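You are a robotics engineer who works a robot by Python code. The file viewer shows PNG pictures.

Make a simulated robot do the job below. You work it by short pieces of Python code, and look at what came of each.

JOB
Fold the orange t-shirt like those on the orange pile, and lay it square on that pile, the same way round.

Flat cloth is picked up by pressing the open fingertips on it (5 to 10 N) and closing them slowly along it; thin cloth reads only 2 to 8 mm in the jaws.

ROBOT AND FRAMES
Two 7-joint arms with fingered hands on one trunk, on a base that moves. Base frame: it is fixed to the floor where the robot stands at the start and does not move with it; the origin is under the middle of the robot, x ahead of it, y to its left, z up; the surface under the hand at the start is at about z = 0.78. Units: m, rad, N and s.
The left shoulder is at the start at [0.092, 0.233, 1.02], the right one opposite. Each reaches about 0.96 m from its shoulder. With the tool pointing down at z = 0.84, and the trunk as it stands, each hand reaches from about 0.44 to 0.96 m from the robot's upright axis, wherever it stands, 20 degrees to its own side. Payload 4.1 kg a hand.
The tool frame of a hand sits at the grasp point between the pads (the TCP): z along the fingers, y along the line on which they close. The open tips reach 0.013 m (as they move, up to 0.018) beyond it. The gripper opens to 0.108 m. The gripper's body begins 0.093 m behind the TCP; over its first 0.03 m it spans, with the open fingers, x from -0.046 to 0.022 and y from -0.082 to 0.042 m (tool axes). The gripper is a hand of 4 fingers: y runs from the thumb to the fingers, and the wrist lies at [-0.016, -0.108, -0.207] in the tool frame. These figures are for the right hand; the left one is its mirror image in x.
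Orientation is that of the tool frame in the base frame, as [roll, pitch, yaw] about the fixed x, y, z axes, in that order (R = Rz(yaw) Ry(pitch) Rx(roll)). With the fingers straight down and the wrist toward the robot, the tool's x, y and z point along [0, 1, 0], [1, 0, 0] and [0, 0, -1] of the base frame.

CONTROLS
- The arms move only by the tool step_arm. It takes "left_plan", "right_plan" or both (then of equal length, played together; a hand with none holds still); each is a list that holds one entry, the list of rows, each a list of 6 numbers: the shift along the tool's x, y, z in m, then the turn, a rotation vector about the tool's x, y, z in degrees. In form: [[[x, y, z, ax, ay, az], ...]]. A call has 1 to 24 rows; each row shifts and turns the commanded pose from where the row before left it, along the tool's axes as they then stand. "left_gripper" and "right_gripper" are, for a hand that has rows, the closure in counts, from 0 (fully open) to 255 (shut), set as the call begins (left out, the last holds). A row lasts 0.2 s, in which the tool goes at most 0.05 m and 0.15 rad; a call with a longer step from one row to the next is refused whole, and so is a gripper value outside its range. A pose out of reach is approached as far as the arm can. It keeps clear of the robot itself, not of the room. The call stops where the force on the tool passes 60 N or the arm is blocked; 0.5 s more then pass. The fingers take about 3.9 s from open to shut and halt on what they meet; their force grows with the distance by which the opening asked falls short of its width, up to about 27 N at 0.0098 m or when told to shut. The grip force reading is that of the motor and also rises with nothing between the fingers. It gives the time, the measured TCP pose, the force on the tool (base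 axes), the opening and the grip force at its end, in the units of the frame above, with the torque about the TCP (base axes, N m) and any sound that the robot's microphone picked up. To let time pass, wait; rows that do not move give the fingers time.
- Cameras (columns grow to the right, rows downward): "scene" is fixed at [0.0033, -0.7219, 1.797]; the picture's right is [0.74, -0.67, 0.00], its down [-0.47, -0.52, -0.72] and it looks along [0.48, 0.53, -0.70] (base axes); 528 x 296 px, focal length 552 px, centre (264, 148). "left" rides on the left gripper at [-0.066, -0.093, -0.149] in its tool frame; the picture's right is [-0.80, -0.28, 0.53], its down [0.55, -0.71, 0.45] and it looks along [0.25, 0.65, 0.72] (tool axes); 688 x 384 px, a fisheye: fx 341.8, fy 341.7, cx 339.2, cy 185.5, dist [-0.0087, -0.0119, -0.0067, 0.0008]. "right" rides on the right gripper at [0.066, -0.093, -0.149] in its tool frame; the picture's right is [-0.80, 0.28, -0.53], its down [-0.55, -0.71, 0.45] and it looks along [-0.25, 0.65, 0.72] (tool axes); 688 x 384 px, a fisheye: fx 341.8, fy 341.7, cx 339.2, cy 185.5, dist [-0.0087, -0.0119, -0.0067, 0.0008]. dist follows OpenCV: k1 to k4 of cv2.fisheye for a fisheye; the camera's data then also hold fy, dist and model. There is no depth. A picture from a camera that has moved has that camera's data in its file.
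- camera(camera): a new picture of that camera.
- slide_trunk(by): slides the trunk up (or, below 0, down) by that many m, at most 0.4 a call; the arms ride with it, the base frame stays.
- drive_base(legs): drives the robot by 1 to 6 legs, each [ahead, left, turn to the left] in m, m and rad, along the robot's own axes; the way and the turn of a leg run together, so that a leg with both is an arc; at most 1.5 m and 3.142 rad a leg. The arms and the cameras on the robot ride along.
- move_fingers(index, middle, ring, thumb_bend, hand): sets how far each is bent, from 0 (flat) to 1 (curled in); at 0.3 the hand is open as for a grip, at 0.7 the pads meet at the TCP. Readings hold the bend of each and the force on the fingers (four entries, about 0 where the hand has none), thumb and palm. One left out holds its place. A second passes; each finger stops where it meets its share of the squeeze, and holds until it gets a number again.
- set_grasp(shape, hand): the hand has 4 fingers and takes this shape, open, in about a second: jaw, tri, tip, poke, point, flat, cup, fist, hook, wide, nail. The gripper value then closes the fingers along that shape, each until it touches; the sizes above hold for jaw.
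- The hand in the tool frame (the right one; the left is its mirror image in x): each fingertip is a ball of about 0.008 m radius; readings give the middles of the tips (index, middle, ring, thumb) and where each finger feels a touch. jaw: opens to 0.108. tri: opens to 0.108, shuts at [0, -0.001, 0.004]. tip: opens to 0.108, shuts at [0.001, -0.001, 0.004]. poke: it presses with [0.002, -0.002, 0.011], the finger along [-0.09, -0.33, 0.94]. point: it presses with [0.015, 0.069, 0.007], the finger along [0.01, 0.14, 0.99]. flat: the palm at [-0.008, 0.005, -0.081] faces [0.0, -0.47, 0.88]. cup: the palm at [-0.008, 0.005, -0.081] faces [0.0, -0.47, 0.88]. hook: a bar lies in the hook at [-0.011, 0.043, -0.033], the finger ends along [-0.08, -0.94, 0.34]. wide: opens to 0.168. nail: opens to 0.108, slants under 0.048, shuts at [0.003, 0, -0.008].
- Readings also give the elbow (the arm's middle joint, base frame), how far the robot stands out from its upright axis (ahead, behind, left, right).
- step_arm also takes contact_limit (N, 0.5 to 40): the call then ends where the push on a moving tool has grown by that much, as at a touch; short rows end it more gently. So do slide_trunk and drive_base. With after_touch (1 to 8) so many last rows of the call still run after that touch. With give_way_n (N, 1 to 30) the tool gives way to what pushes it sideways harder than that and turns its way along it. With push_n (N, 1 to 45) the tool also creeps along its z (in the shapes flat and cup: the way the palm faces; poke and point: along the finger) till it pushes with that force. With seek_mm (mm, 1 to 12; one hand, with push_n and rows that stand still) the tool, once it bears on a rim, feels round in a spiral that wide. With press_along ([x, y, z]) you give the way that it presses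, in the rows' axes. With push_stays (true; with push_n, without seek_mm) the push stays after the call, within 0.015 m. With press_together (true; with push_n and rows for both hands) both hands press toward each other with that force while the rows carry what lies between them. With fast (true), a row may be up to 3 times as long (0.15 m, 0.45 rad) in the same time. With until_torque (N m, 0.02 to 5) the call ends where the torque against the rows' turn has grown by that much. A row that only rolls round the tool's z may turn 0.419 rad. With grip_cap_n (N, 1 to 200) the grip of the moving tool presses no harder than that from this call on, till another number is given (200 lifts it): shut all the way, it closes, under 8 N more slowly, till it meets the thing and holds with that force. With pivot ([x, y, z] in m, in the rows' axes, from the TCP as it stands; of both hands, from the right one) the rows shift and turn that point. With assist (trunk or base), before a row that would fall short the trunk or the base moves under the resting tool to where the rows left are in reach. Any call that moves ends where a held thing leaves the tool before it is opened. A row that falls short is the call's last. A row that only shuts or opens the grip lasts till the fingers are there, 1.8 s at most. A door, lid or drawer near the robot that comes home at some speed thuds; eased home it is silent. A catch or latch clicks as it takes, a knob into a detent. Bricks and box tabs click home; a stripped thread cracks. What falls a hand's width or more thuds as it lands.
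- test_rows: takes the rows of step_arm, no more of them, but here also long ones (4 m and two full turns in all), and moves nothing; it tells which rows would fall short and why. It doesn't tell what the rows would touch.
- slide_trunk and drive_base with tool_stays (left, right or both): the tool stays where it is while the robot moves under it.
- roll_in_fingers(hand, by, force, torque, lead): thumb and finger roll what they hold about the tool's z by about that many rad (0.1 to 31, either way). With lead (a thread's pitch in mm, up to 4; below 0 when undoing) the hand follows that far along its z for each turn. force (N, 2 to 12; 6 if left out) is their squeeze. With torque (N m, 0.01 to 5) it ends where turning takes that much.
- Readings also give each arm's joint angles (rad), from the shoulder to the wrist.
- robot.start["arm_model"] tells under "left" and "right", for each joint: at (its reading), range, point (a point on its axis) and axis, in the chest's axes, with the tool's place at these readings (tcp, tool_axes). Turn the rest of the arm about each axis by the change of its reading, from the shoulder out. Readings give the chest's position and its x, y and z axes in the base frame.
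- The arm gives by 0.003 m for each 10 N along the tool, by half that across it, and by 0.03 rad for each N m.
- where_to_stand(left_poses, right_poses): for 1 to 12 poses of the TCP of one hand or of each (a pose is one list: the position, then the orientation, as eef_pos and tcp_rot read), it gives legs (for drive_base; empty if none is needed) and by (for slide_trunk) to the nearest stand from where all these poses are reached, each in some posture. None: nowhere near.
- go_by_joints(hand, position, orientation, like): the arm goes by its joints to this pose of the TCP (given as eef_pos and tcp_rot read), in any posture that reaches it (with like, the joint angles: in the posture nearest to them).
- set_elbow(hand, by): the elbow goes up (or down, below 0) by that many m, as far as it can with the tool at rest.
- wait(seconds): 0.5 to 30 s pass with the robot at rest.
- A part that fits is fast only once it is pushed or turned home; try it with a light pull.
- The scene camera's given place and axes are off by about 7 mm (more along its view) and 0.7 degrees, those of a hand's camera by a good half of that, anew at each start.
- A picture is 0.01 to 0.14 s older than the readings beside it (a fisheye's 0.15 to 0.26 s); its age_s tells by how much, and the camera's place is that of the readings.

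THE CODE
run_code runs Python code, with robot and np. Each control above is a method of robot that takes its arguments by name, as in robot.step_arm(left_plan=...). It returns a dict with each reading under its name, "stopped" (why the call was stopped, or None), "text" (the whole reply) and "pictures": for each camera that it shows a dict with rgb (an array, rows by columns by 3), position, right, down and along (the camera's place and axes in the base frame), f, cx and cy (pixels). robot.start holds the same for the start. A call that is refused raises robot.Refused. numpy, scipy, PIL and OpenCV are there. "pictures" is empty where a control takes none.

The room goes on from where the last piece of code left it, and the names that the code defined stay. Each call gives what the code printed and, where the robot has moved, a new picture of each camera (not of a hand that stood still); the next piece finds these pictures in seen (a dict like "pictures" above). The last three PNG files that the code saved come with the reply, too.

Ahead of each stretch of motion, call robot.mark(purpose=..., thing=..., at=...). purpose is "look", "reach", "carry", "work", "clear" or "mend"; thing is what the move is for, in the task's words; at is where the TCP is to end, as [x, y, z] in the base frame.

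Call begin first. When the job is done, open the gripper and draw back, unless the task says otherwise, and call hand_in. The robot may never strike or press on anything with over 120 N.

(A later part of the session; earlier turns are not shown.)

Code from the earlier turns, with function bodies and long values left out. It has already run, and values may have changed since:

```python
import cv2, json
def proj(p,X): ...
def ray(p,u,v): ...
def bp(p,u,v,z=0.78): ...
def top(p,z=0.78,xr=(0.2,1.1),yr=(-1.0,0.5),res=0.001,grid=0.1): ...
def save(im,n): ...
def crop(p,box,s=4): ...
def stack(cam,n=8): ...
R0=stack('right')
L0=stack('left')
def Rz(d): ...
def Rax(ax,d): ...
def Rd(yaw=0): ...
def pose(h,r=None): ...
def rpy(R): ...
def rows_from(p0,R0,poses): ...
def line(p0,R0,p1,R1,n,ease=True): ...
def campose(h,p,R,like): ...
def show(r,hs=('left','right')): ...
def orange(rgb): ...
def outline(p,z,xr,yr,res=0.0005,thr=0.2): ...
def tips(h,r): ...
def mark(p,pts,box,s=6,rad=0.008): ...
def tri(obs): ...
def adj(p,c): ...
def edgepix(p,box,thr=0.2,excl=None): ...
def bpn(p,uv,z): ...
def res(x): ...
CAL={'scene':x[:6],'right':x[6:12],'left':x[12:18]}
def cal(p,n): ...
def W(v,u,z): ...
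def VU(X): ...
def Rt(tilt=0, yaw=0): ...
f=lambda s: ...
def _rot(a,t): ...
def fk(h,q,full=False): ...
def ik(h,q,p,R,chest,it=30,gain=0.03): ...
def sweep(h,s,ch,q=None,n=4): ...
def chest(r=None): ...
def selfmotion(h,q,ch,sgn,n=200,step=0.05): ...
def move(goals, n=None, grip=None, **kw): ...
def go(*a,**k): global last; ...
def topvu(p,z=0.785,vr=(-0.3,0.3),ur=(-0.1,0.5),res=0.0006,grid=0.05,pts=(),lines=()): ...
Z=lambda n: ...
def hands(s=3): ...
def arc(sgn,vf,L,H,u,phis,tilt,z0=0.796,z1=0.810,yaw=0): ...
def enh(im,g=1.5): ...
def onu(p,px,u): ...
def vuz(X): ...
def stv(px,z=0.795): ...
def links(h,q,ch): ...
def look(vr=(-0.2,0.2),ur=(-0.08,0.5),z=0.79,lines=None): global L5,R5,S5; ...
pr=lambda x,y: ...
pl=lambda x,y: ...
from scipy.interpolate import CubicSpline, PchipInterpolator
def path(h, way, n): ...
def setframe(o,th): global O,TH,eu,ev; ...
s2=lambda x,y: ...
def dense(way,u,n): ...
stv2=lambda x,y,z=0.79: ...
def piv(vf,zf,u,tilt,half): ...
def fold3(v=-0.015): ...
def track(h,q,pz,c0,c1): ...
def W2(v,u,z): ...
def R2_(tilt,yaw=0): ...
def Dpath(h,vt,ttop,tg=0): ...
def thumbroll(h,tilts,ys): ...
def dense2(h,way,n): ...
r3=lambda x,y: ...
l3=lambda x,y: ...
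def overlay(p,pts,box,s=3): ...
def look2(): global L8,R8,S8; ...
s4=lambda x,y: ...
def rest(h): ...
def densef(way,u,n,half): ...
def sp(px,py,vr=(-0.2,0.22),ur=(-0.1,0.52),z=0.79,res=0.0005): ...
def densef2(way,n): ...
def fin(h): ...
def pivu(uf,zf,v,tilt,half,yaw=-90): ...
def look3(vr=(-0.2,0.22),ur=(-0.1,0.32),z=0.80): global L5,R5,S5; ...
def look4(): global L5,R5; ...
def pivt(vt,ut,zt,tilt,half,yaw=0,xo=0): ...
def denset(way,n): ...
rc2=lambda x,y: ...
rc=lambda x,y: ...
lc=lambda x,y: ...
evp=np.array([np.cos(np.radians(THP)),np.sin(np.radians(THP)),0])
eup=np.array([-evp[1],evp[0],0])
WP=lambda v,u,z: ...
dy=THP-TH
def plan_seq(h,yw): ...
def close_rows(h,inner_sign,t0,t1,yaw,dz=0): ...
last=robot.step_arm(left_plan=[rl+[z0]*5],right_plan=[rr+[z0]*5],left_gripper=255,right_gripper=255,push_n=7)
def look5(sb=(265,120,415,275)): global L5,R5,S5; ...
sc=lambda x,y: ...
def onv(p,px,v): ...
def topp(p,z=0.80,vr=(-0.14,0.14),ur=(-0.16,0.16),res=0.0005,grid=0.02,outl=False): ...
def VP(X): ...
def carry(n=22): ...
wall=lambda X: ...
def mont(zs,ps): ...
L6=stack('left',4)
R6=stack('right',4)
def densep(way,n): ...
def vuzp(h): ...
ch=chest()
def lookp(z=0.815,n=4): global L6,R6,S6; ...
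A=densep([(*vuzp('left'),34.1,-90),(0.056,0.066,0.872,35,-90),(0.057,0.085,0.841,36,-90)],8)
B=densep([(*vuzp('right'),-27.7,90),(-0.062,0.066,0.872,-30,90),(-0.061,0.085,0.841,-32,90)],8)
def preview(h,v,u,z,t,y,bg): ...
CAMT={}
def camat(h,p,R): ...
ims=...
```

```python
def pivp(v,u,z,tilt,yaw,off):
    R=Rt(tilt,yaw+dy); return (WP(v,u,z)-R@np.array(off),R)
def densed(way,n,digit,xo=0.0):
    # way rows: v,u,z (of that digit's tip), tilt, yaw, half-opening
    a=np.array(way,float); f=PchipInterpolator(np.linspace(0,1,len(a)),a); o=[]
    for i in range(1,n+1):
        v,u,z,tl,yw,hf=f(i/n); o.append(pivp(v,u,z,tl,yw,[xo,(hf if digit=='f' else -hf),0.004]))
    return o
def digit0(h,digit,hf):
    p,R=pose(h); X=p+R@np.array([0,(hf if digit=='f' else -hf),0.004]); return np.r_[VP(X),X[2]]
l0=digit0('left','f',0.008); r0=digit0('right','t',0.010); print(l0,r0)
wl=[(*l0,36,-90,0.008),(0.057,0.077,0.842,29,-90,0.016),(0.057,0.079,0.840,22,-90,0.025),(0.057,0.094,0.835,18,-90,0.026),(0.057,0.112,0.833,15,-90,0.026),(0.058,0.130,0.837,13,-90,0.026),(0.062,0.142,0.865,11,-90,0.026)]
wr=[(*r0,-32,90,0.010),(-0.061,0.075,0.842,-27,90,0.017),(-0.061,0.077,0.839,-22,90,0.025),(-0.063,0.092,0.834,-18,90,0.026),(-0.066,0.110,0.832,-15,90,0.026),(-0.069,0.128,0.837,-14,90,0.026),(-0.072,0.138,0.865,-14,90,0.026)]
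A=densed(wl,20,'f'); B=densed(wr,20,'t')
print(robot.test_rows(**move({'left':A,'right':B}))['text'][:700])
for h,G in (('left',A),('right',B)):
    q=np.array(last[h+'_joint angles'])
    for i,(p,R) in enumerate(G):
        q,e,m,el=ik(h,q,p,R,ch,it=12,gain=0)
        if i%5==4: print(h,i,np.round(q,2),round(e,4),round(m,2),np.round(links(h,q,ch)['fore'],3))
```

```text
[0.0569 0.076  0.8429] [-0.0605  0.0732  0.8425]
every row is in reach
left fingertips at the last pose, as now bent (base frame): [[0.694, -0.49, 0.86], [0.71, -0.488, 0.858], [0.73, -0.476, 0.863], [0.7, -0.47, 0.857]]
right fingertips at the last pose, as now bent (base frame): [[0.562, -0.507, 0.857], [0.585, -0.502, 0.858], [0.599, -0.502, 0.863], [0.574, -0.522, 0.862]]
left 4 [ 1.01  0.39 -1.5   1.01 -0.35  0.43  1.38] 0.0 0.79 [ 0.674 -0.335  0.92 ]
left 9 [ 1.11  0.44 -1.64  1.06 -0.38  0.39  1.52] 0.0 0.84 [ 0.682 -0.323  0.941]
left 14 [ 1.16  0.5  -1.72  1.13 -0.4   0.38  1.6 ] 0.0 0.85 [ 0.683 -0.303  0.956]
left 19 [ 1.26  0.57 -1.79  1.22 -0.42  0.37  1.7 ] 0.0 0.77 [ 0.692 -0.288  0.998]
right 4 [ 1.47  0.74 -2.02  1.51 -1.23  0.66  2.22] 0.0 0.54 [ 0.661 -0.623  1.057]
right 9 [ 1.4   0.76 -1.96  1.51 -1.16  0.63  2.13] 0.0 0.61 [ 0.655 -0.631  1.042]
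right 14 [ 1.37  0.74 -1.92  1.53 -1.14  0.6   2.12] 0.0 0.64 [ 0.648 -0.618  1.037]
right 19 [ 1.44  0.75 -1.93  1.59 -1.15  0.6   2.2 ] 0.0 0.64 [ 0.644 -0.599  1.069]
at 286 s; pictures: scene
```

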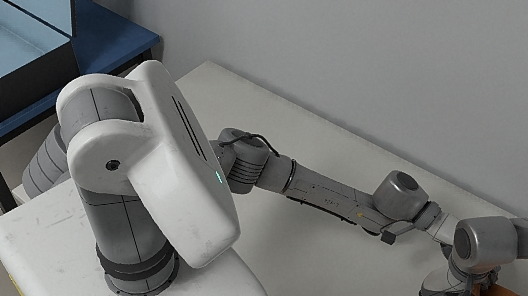

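```python
robot.mark(purpose='clear',thing='orange t-shirt on the orange pile',at=[float(x) for x in B[-1][0]])
go({'left':A[:7],'right':B[:7]},grip={'left':170,'right':170})
lookp(0.82)
```

```text
t 288.0 stopped None
left [0.7092, -0.5416, 0.8341] [158.4   0.1  10.3] F [2.3, 0.4, -0.7] open 0.0382 gf 0.3 ff [0.0, 0.0, 0.0, 0.0, 0.0, 0.0] q [1.07, 0.412, -1.574, 1.044, -0.367, 0.405, 1.461] elb [0.482, -0.129, 1.111]
right [0.5933, -0.566, 0.8333] [-158.4   -0.2 -169.4] F [1.7, -1.3, 0.3] open 0.0364 gf 0.1 ff [0.1, 0.1, 0.2, 0.0, 0.0, 0.0] q [1.44, 0.763, -1.993, 1.525, -1.203, 0.646, 2.175] elb [0.499, -0.821, 1.277]
at 289 s; pictures: scene, right, left, a.png, b.png, c.png
```

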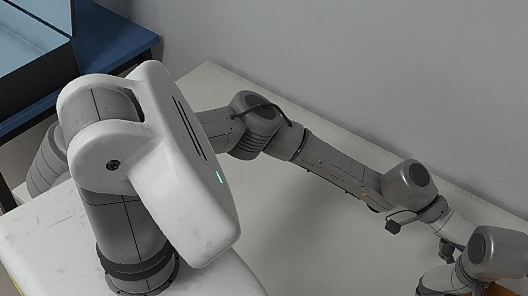

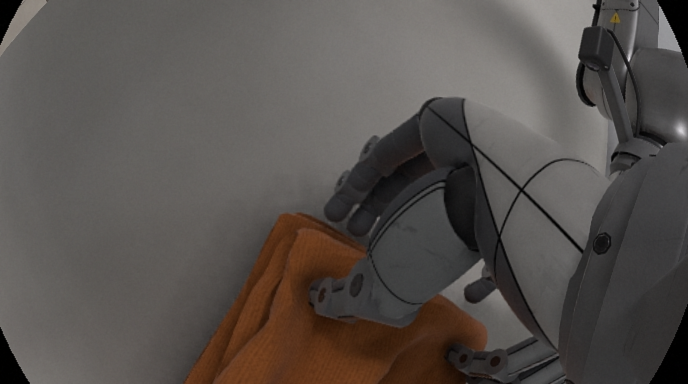

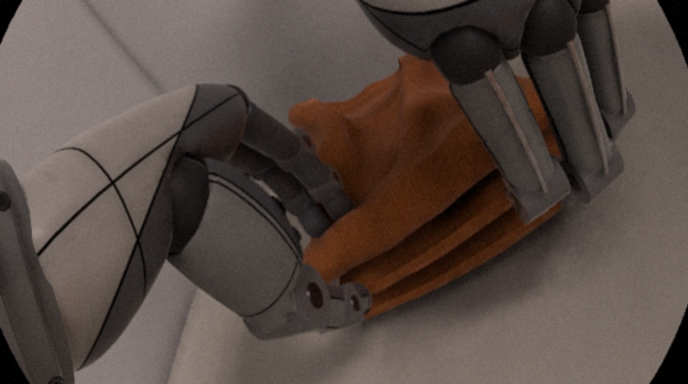

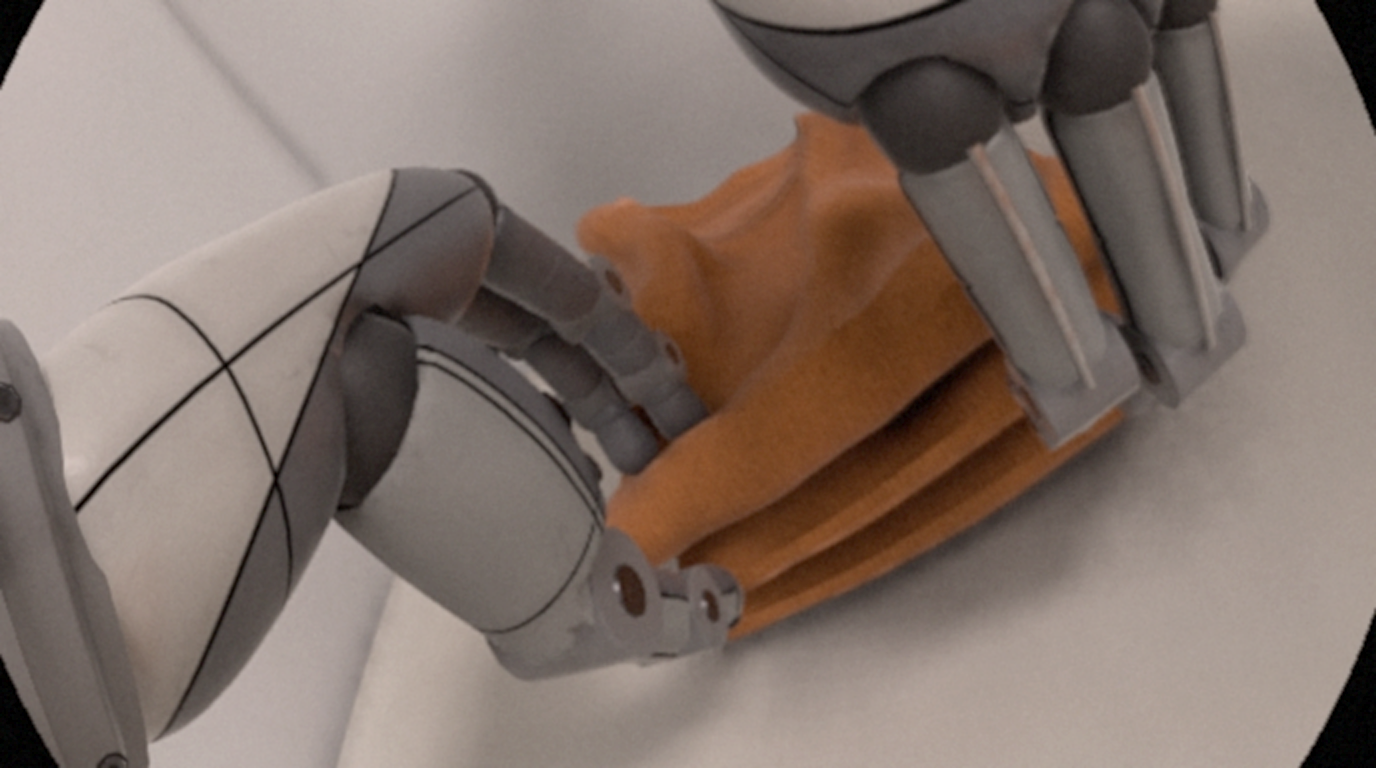

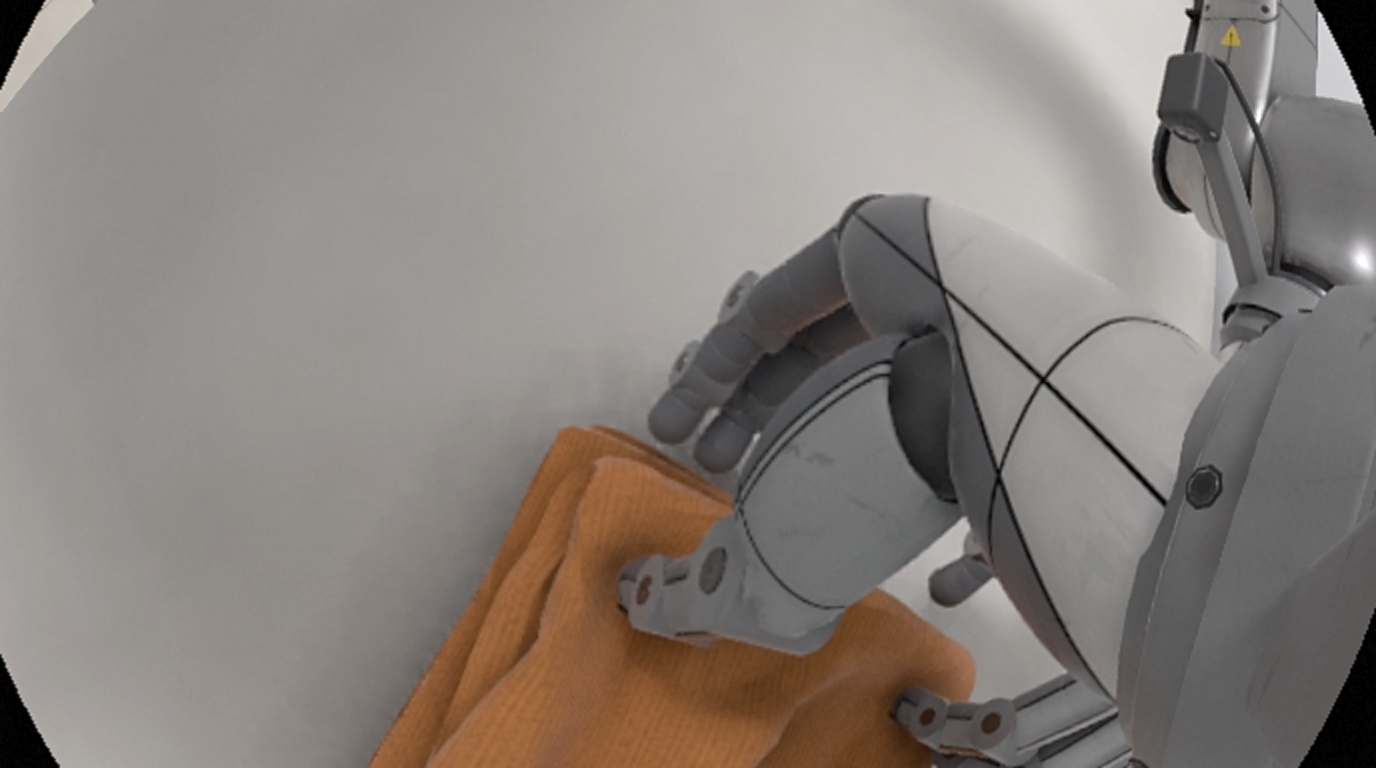

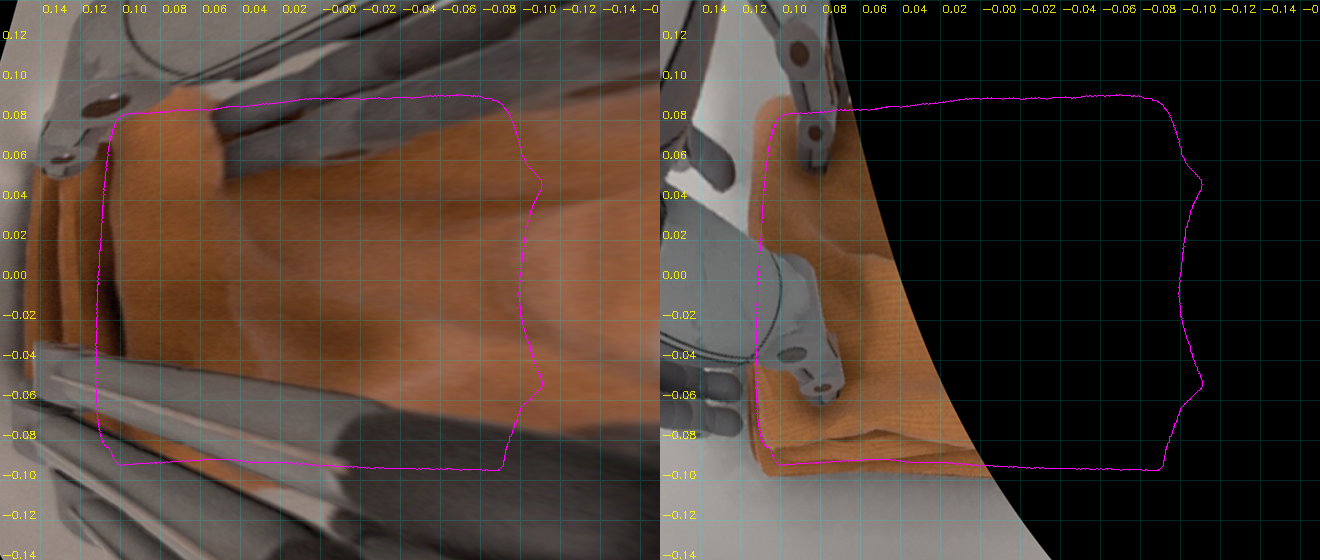

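```python
l=vuzp('left'); r=vuzp('right')
A=densep([(*l,21.6,-90),(l[0]+0.002,l[1]+0.004,0.875,18,-90),(0.085,0.125,0.925,10,-90),(0.105,0.135,0.95,3,-90)],16)
B=densep([(*r,-21.6,90),(r[0]-0.002,r[1],0.875,-20,85),(-0.065,0.03,0.95,-14,50),(-0.05,-0.06,0.985,-10,12)],16)
a=move({'left':A,'right':B}); print(robot.test_rows(**a)['text'][:200]); print(max(np.linalg.norm(x[3:]) for x in a['right_plan'][0]))
robot.mark(purpose='clear',thing='orange t-shirt on the orange pile',at=[float(x) for x in B[-1][0]])
go({'left':A,'right':B})
lookp(0.825,6)
```

```text
every row is in reach
left fingertips at the last pose, as now bent (base frame): [[0.746, -0.531, 0.947], [0.765, -0.527, 0.947], [0.782, -0.524, 0.951], [0.747, -0.477, 0.945]]
right fingertips at t
6.591224202605088
t 297.5 stopped None
left [0.7502, -0.5031, 0.9499] [176.9   0.2  10.8] F [1.4, 0.5, -1.6] open 0.038 gf 0.1 ff [0.0, 0.1, 0.1, 0.0, 0.0, 0.0] q [1.548, 0.48, -1.96, 1.086, -0.363, 0.532, 1.916] elb [0.529, -0.154, 1.285]
right [0.6331, -0.7228, 0.9852] [-170.1   -0.2  112.5] F [-0.1, 0.7, -0.7] open 0.0362 gf 0.1 ff [0.0, 0.0, 0.1, 0.1, 0.0, 0.1] q [0.457, 0.576, 0.124, 1.85, -2.391, 1.831, 3.016] elb [0.327, -0.867, 1.004]
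at 297 s; pictures: scene, right, left, a.png, b.png, c.png
```

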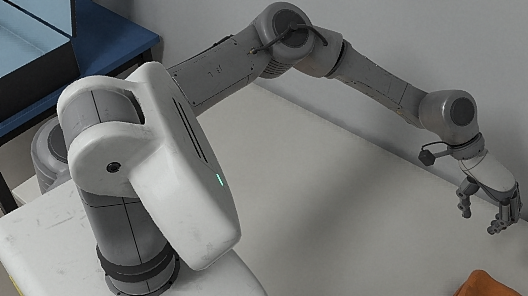

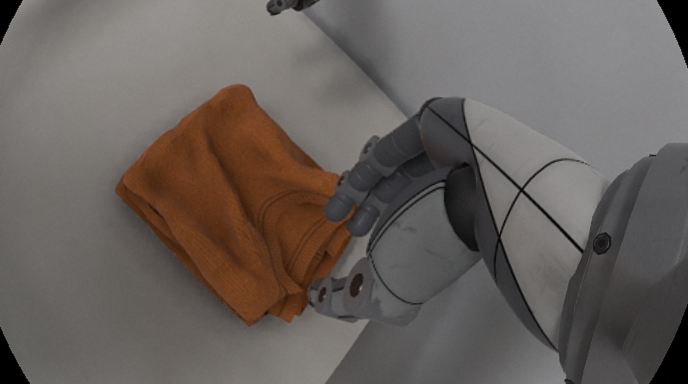

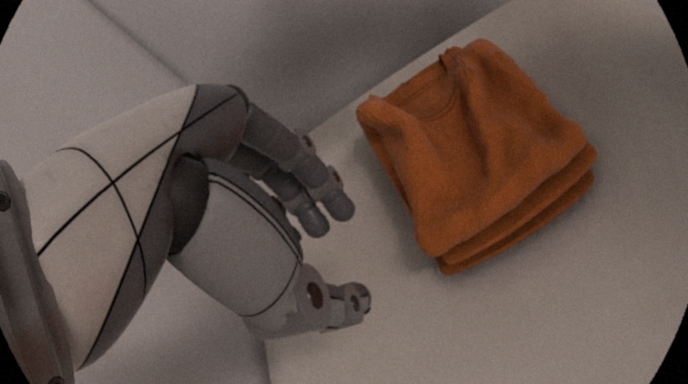

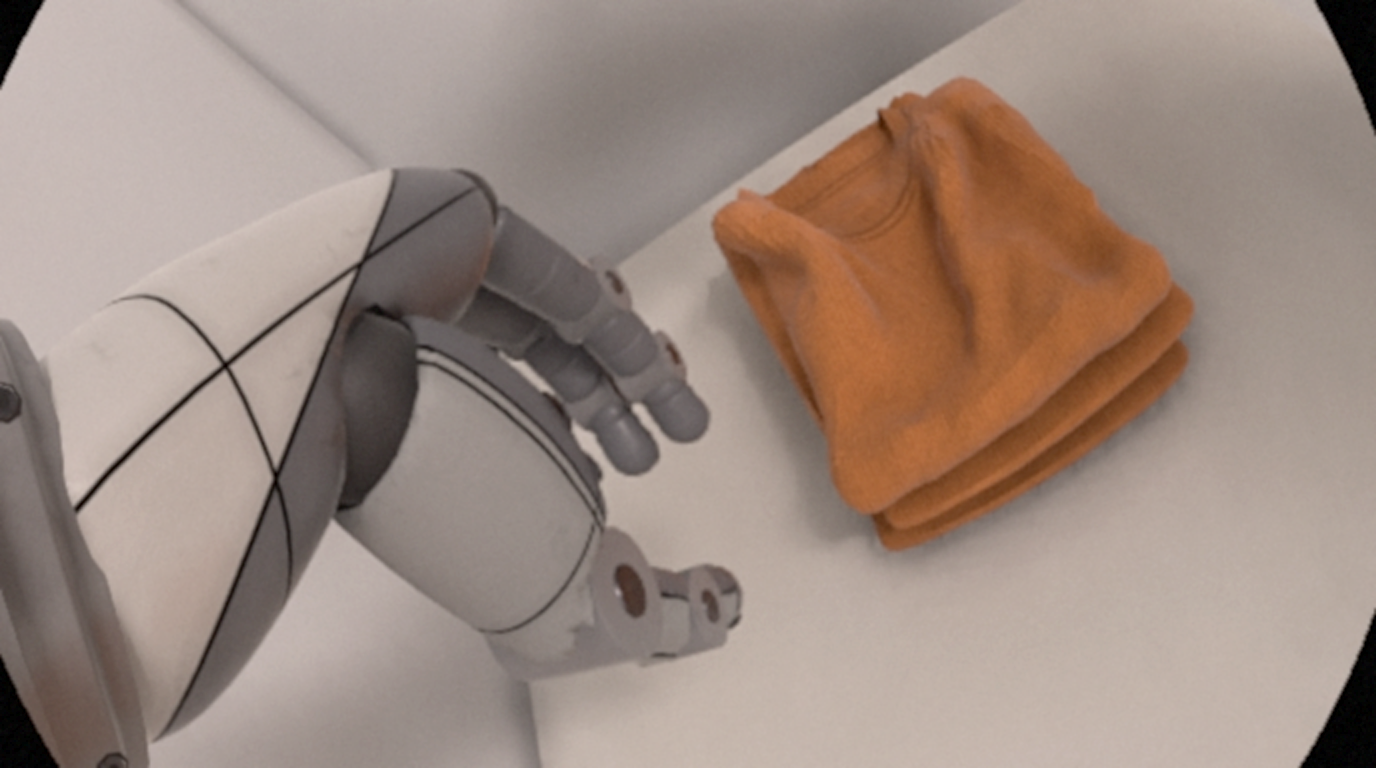

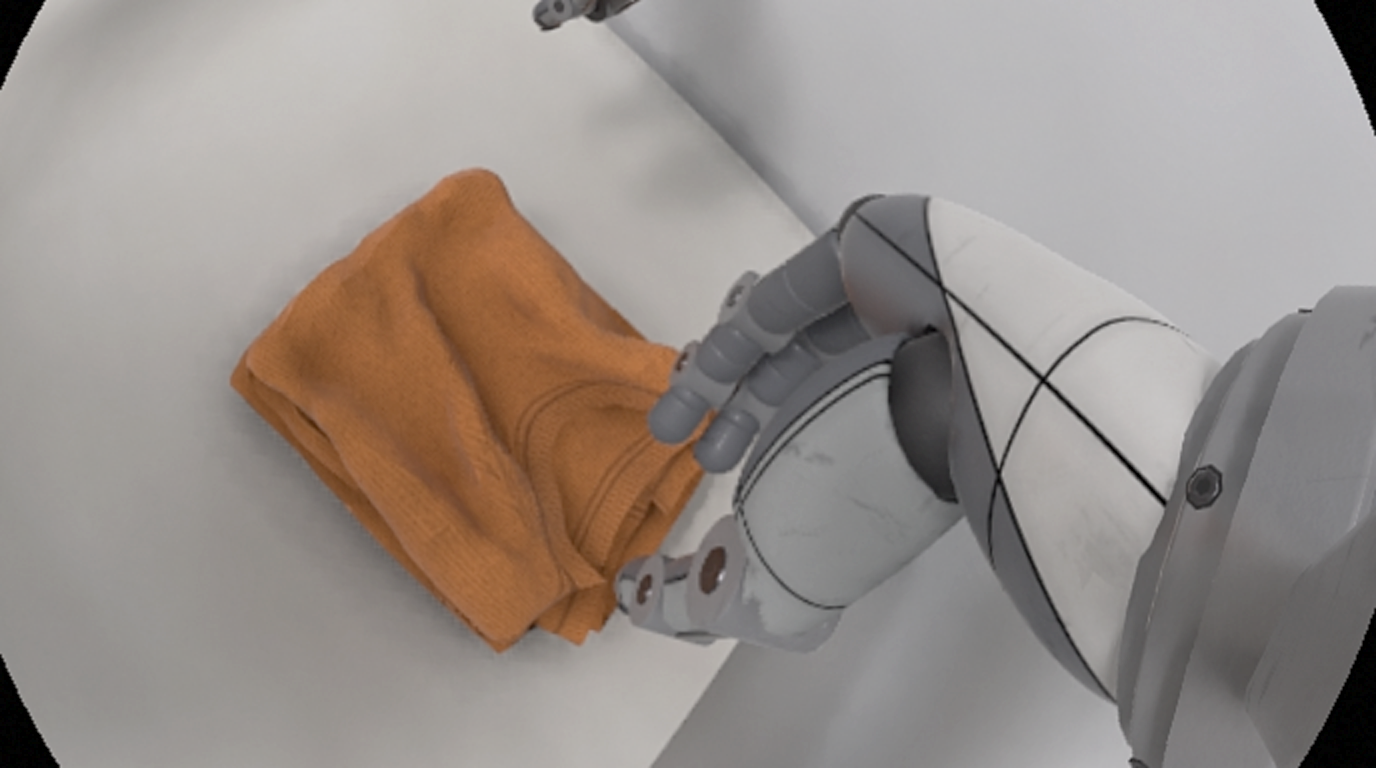

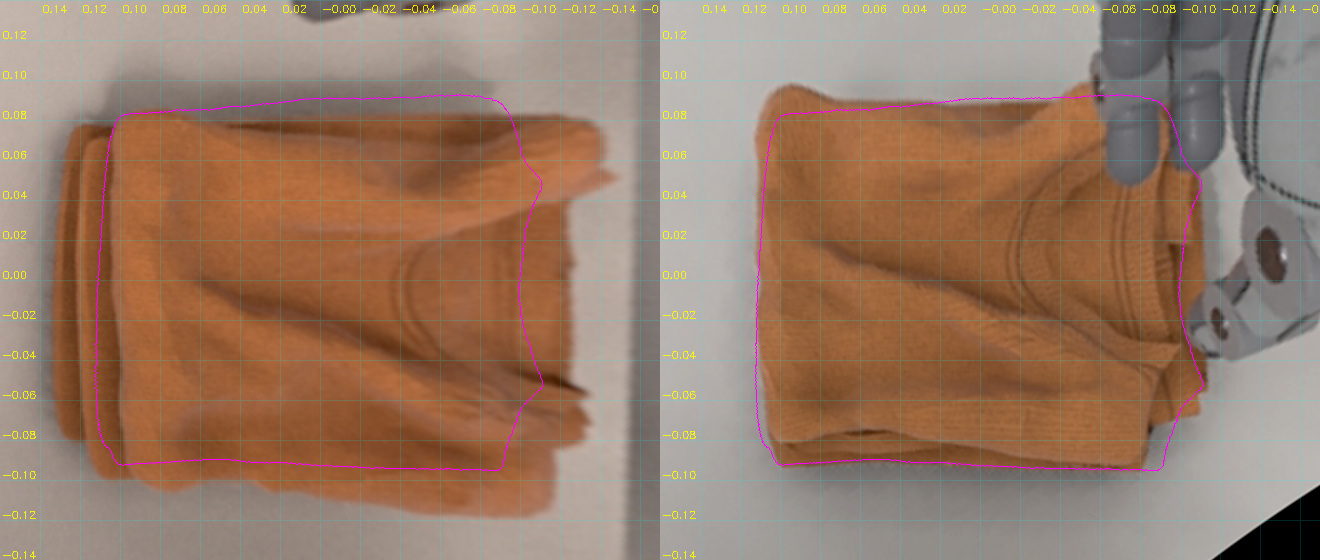

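```python
print(last['text'][:1500])
L6=stack('left',10); R6=stack('right',10); S6=stack('scene',8)
save(enh(crop(L6,(340,20,610,290),4.5)),'a.png'); save(enh(crop(R6,(100,70,380,340),4.5)),'b.png'); save(enh(crop(S6,(428,230,528,296),10)),'s.png')
LA,RA=L6,R6
```

```text
time_s: 297.5
left_eef_pos: [0.7502, -0.5031, 0.9499]
left_tcp_rot: [3.088, 0.004, 0.188]
left_wrist_force: [1.4, 0.5, -1.6]
left_torque: [-0.35, 0.03, -0.27]
left_opening: 0.038
left_gripper_force: 0.1
left_shape: jaw
left_bend: [0.57, 0.57, 0.57, 0.55]
left_finger forces: [0.0, 0.1, 0.1, 0.0, 0.0, 0.0]
left_fingertips: [[-0.0088, 0.0249, 0.0033], [0.0102, 0.0249, 0.0041], [0.0277, 0.0257, -0.0001], [0.0029, -0.0265, 0.003]]
left_joint angles: [1.548, 0.48, -1.96, 1.086, -0.363, 0.532, 1.916]
left_elbow: [0.529, -0.154, 1.285]
right_eef_pos: [0.6331, -0.7228, 0.9852]
right_tcp_rot: [-2.969, -0.003, 1.963]
right_wrist_force: [-0.1, 0.7, -0.7]
right_torque: [0.01, 0.07, 0.03]
right_opening: 0.0362
right_gripper_force: 0.1
right_shape: jaw
right_bend: [0.57, 0.56, 0.57, 0.57]
right_finger forces: [0.0, 0.0, 0.1, 0.1, 0.0, 0.1]
right_fingertips: [[0.0081, 0.0258, 0.0044], [-0.0095, 0.0262, 0.0038], [-0.0284, 0.0262, -0.0006], [-0.0024, -0.0258, 0.0034]]
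right_joint angles: [0.457, 0.576, 0.124, 1.85, -2.391, 1.831, 3.016]
right_elbow: [0.327, -0.867, 1.004]
left joints allow a turn about the tool's z of: [0.698, -0.873]
right joints allow a turn about the tool's z of: [0.175, -6.283]
trunk travel left (down, up): [-0.779, 0.161]
robot x, y, heading: [0.0602, -0.4291, -0.002]
stands out: [0.76, 0.29, 0.36, 0.51]
chest position: [0.0621, -0.4331, 1.2716]
chest axes: [[1.0, 0.0014, -0.0046], [-0.0014, 1.0, 0.0011], [0.0046, -0.0011, 1.0]]
at 297 s; pictures: a.png, b.png, s.png
```

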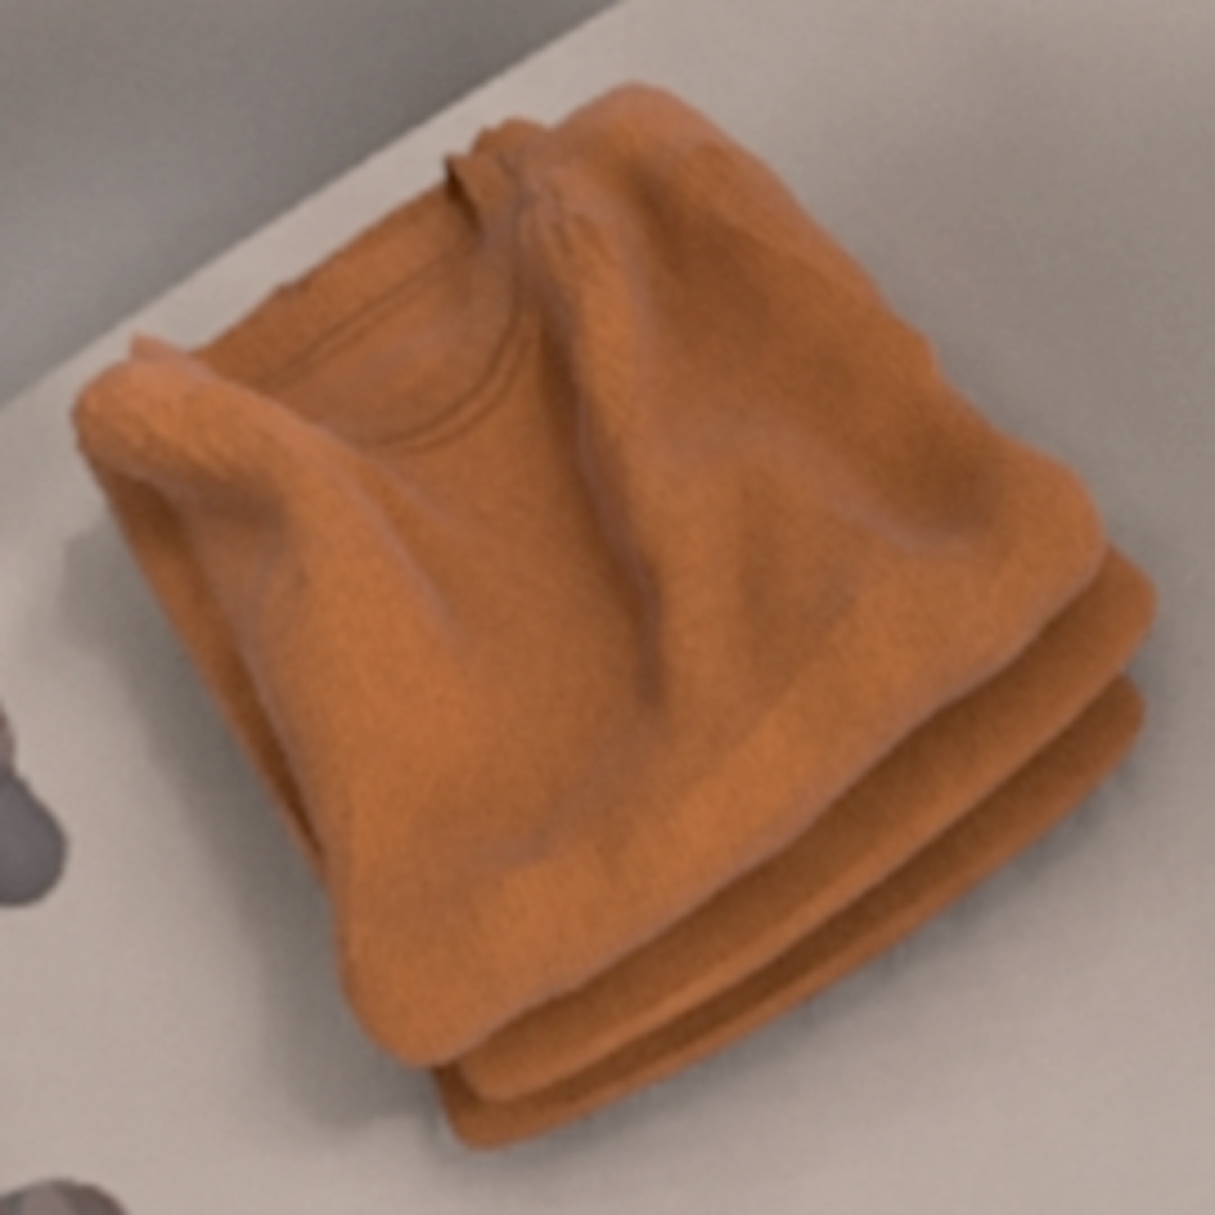

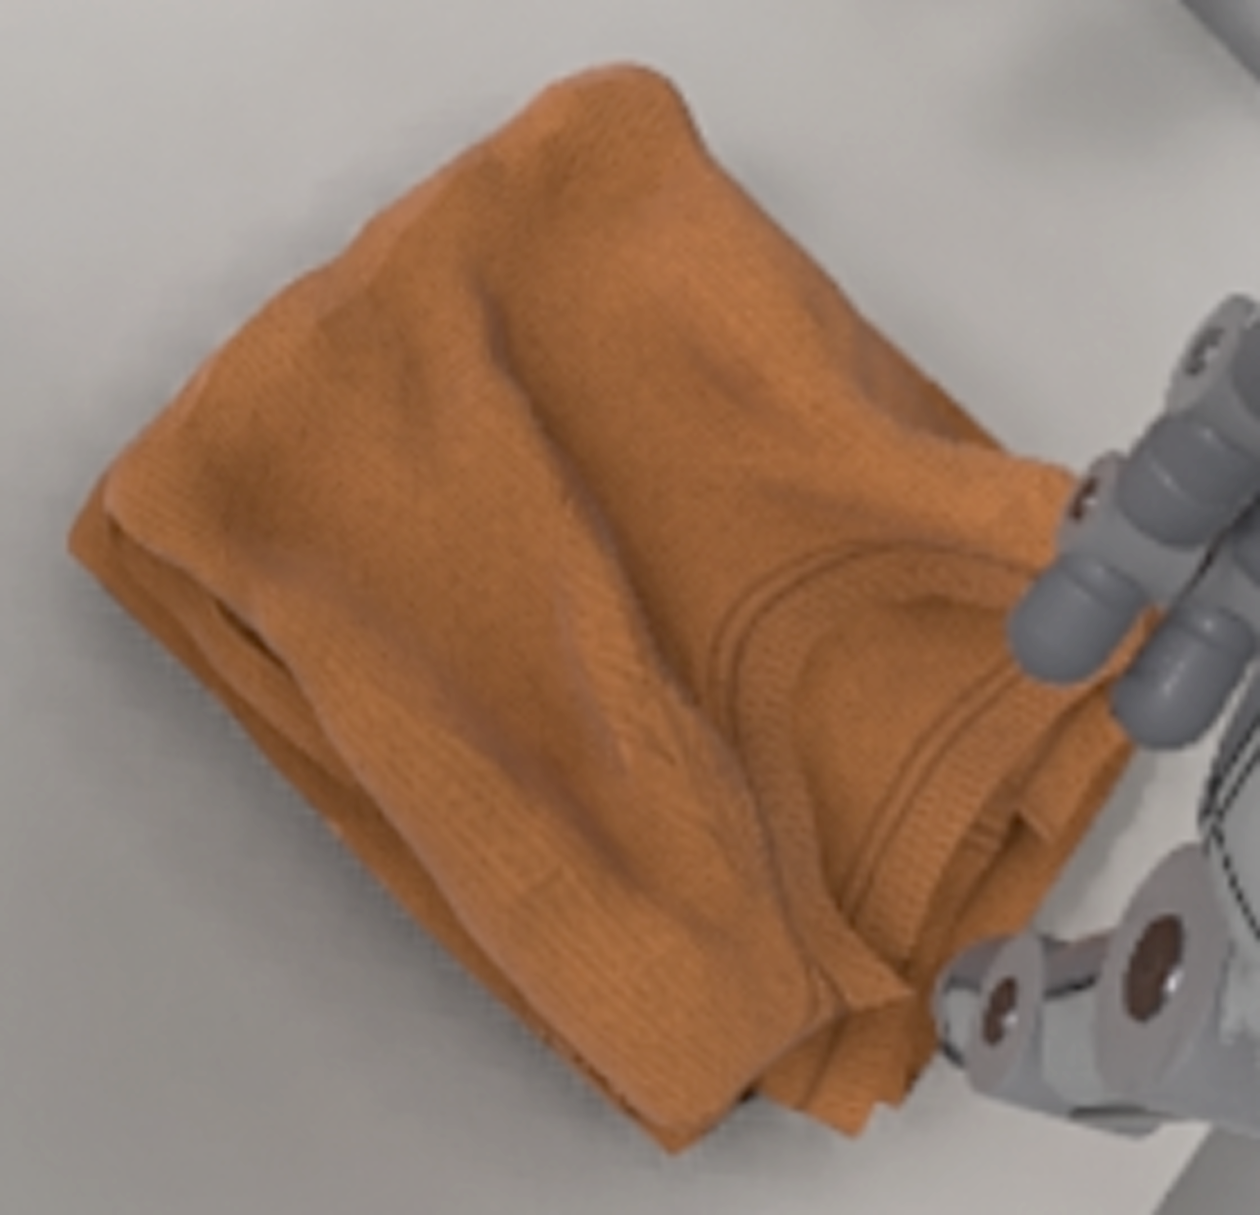

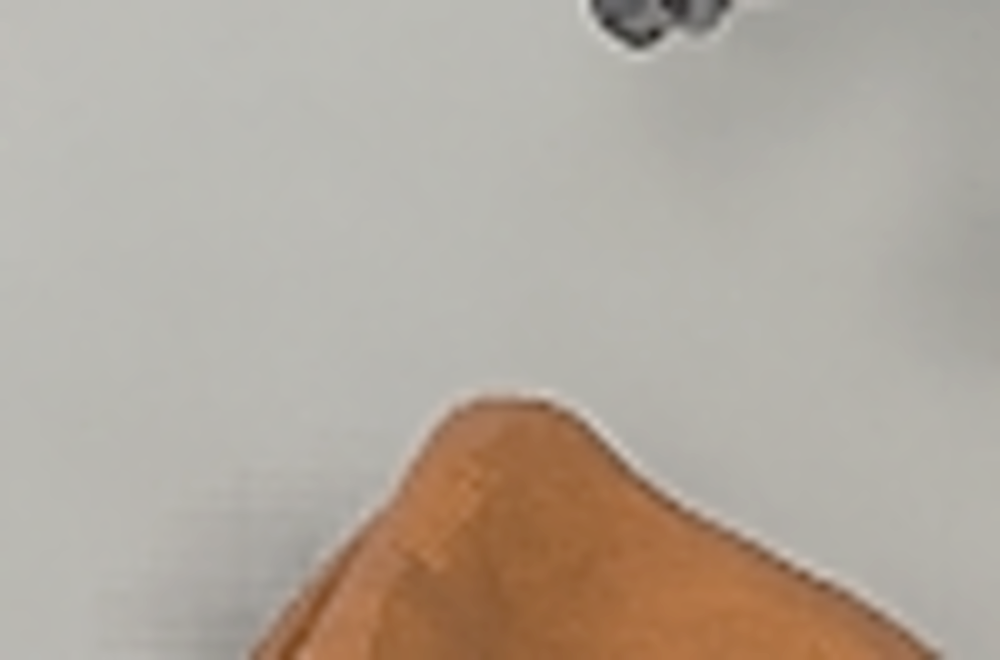

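```python
lp=lambda x,y:(340+(x+.5)/4.5-.5,20+(y+.5)/4.5-.5); rp=lambda x,y:(100+(x+.5)/4.5-.5,70+(y+.5)/4.5-.5)
F={'near neck tip':((448,158),(912,995)),'near shoulder':((640,85),(680,1125)),'pile near fold corner':((1158,600),(70,540)),'near fold corner':((1095,520),(108,490)),'far fold corner':((385,1010),(630,75)),'hem notch':((285,288),(1045,835)),'hem near corner':((515,120),(855,1135)),'ridge start':((652,690),(480,290)),'ridge mid':((590,440),(600,540)),'neck bottom':((440,432),(760,575)),'near edge bump':((928,345),(262,635))}
for k,(a,b) in F.items():
    X,e=tri([(LA,lp(*a)),(RA,rp(*b))]); print(k,np.round(np.r_[VP(X),X[2]],3),e)
# plane sweep
def gray(p): 
    g=p['rgb'].astype(np.float32)[...,0]; return np.log(g+5)
res=0.001; vs=np.arange(0.12,-0.12,-res); us=np.arange(0.13,-0.14,-res); U,V=np.meshgrid(us,vs); zs=np.arange(0.80,0.895,0.002)
gl,gr=gray(LA),gray(RA); sc=[]
for z in zs:
    X=WP(0,0,z)+V[...,None]*evp+U[...,None]*eup
    a=proj(LA,X+(-0.004)*evp).astype(np.float32); b=proj(RA,X).astype(np.float32)
    a=cv2.remap(gl,a[...,0],a[...,1],cv2.INTER_LINEAR); b=cv2.remap(gr,b[...,0],b[...,1],cv2.INTER_LINEAR)
    bl=lambda x,s=7:cv2.GaussianBlur(x,(0,0),s)
    a=bl(a,1.2)-bl(a,10); b=bl(b,1.2)-bl(b,10); sc.append(bl(a*b)/np.sqrt(bl(a*a)*bl(b*b)+1e-9))
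sc=np.array(sc); H=zs[sc.argmax(0)]; im=cv2.applyColorMap(((H-0.80)/0.095*255).astype(np.uint8),cv2.COLORMAP_TURBO)[...,::-1].copy(); im[sc.max(0)<0.6]//=3
save(np.hstack([cv2.resize(im,None,fx=2.5,fy=2.5),topp(RA,0.84,vr=(-0.12,0.12),ur=(-0.14,0.13),res=0.0004)[:600]]),'c.png')
for v in np.arange(0.08,-0.09,-0.02): print('%.2f'%v,[('%.3f'%H[int((0.12-v)/res),int((0.13-u)/res)]) for u in np.arange(0.10,-0.11,-0.02)])
```

```text
near neck tip [-0.044 -0.09   0.857] [array([-1.6, -0.1]), array([-1.9,  0.7])]
near shoulder [-0.095 -0.07   0.858] [array([-1.5,  0.1]), array([-1.9,  0.6])]
pile near fold corner [-0.096  0.105  0.82 ] [array([-5.6,  0.5]), array([-5.4,  0.3])]
near fold corner [-0.085  0.097  0.848] [array([-4.7,  0.5]), array([-4.6,  0.3])]
far fold corner [0.078 0.096 0.843] [array([-0.9, -0.1]), array([-0.7,  0.2])]
hem notch [ 0.009 -0.097  0.845] [array([-0.1, -0. ]), array([-0.1,  0.1])]
hem near corner [-0.071 -0.103  0.845] [array([-0.5, -0. ]), array([-0.7,  0.2])]
ridge start [0.004 0.074 0.852] [array([-2. , -0.1]), array([-1.7,  0.4])]
ridge mid [-0.018  0.017  0.856] [array([-2., -0.]), array([-2. ,  0.6])]
neck bottom [ 0.004 -0.012  0.852] [array([-0.4, -0. ]), array([-0.4,  0.2])]
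near edge bump [-0.083  0.05   0.86 ] [array([-3.8,  0.3]), array([-4.1,  0.6])]
0.08 ['0.816', '0.822', '0.826', '0.838', '0.822', '0.816', '0.820', '0.828', '0.868', '0.882', '0.836']
0.06 ['0.894', '0.800', '0.842', '0.838', '0.832', '0.822', '0.866', '0.828', '0.816', '0.816', '0.866']
0.04 ['0.852', '0.846', '0.848', '0.856', '0.860', '0.864', '0.868', '0.868', '0.800', '0.822', '0.808']
0.02 ['0.854', '0.848', '0.846', '0.854', '0.856', '0.862', '0.862', '0.868', '0.894', '0.868', '0.884']
-0.00 ['0.808', '0.854', '0.858', '0.856', '0.854', '0.850', '0.850', '0.846', '0.846', '0.824', '0.822']
-0.02 ['0.804', '0.854', '0.860', '0.860', '0.862', '0.860', '0.860', '0.856', '0.848', '0.848', '0.862']
-0.04 ['0.842', '0.854', '0.858', '0.856', '0.862', '0.868', '0.868', '0.860', '0.854', '0.876', '0.894']
-0.06 ['0.838', '0.852', '0.852', '0.862', '0.864', '0.868', '0.868', '0.868', '0.800', '0.848', '0.868']
-0.08 ['0.834', '0.854', '0.890', '0.866', '0.864', '0.870', '0.868', '0.868', '0.884', '0.884', '0.852']
at 297 s; pictures: c.png
```

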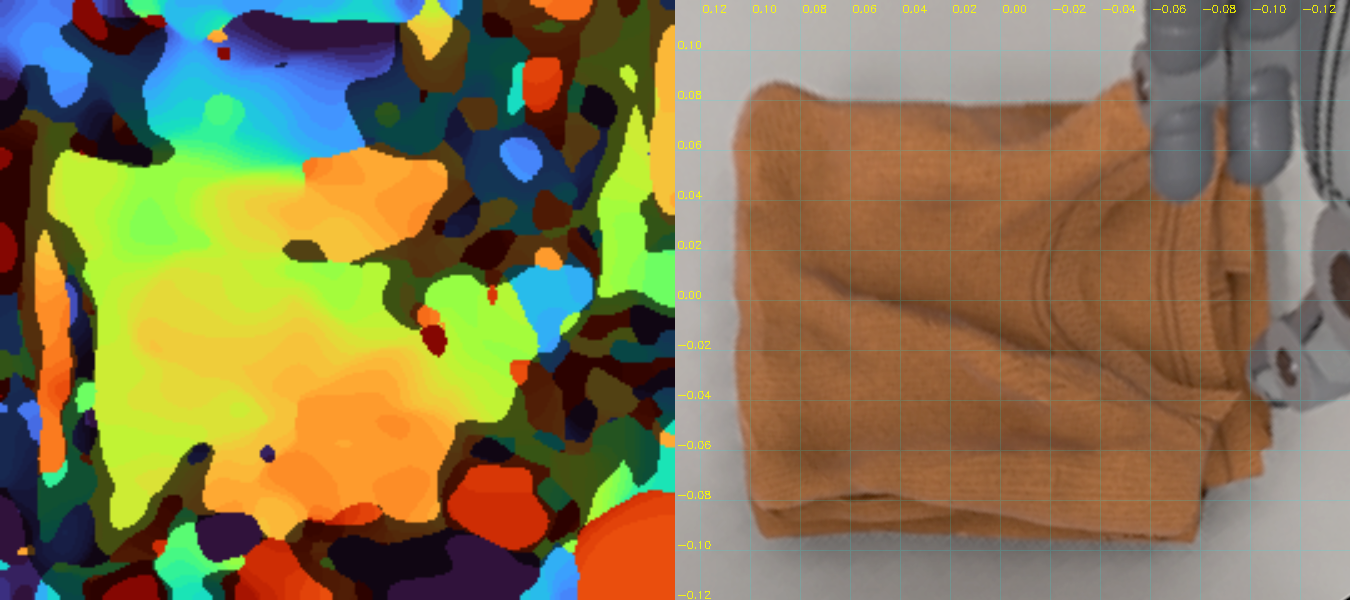

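```python
def ann(p,box,s,pts,rad=0.008):
    im=np.ascontiguousarray(enh(crop(p,box,s)))
    for X in pts:
        uv=proj(p,X); d=np.linalg.norm(X-p['position']); c=((uv-np.array(box[:2]))+.5)*s-.5
        cv2.circle(im,(int(c[0]),int(c[1])),int(p['f']*rad/d*s),(0,255,0),1)
    return im
a=ann(LA,(270,160,400,330),6,tips('left',last)); b=ann(RA,(290,160,420,330),6,tips('right',last))
save(np.hstack([a,b]),'a.png')
save(ann(RA,(240,0,340,40),8,tips('left',last)),'b.png')
print(CAL)
```

```text
{'scene': array([ 0.0055, -0.0006,  0.0009, -0.0045, -0.0089,  0.0048]), 'right': array([ 0.0031,  0.0001, -0.0069,  0.0014, -0.0022,  0.002 ]), 'left': array([ 0.0027,  0.0016,  0.0135, -0.0032, -0.005 ,  0.0019])}
at 297 s; pictures: a.png, b.png
```

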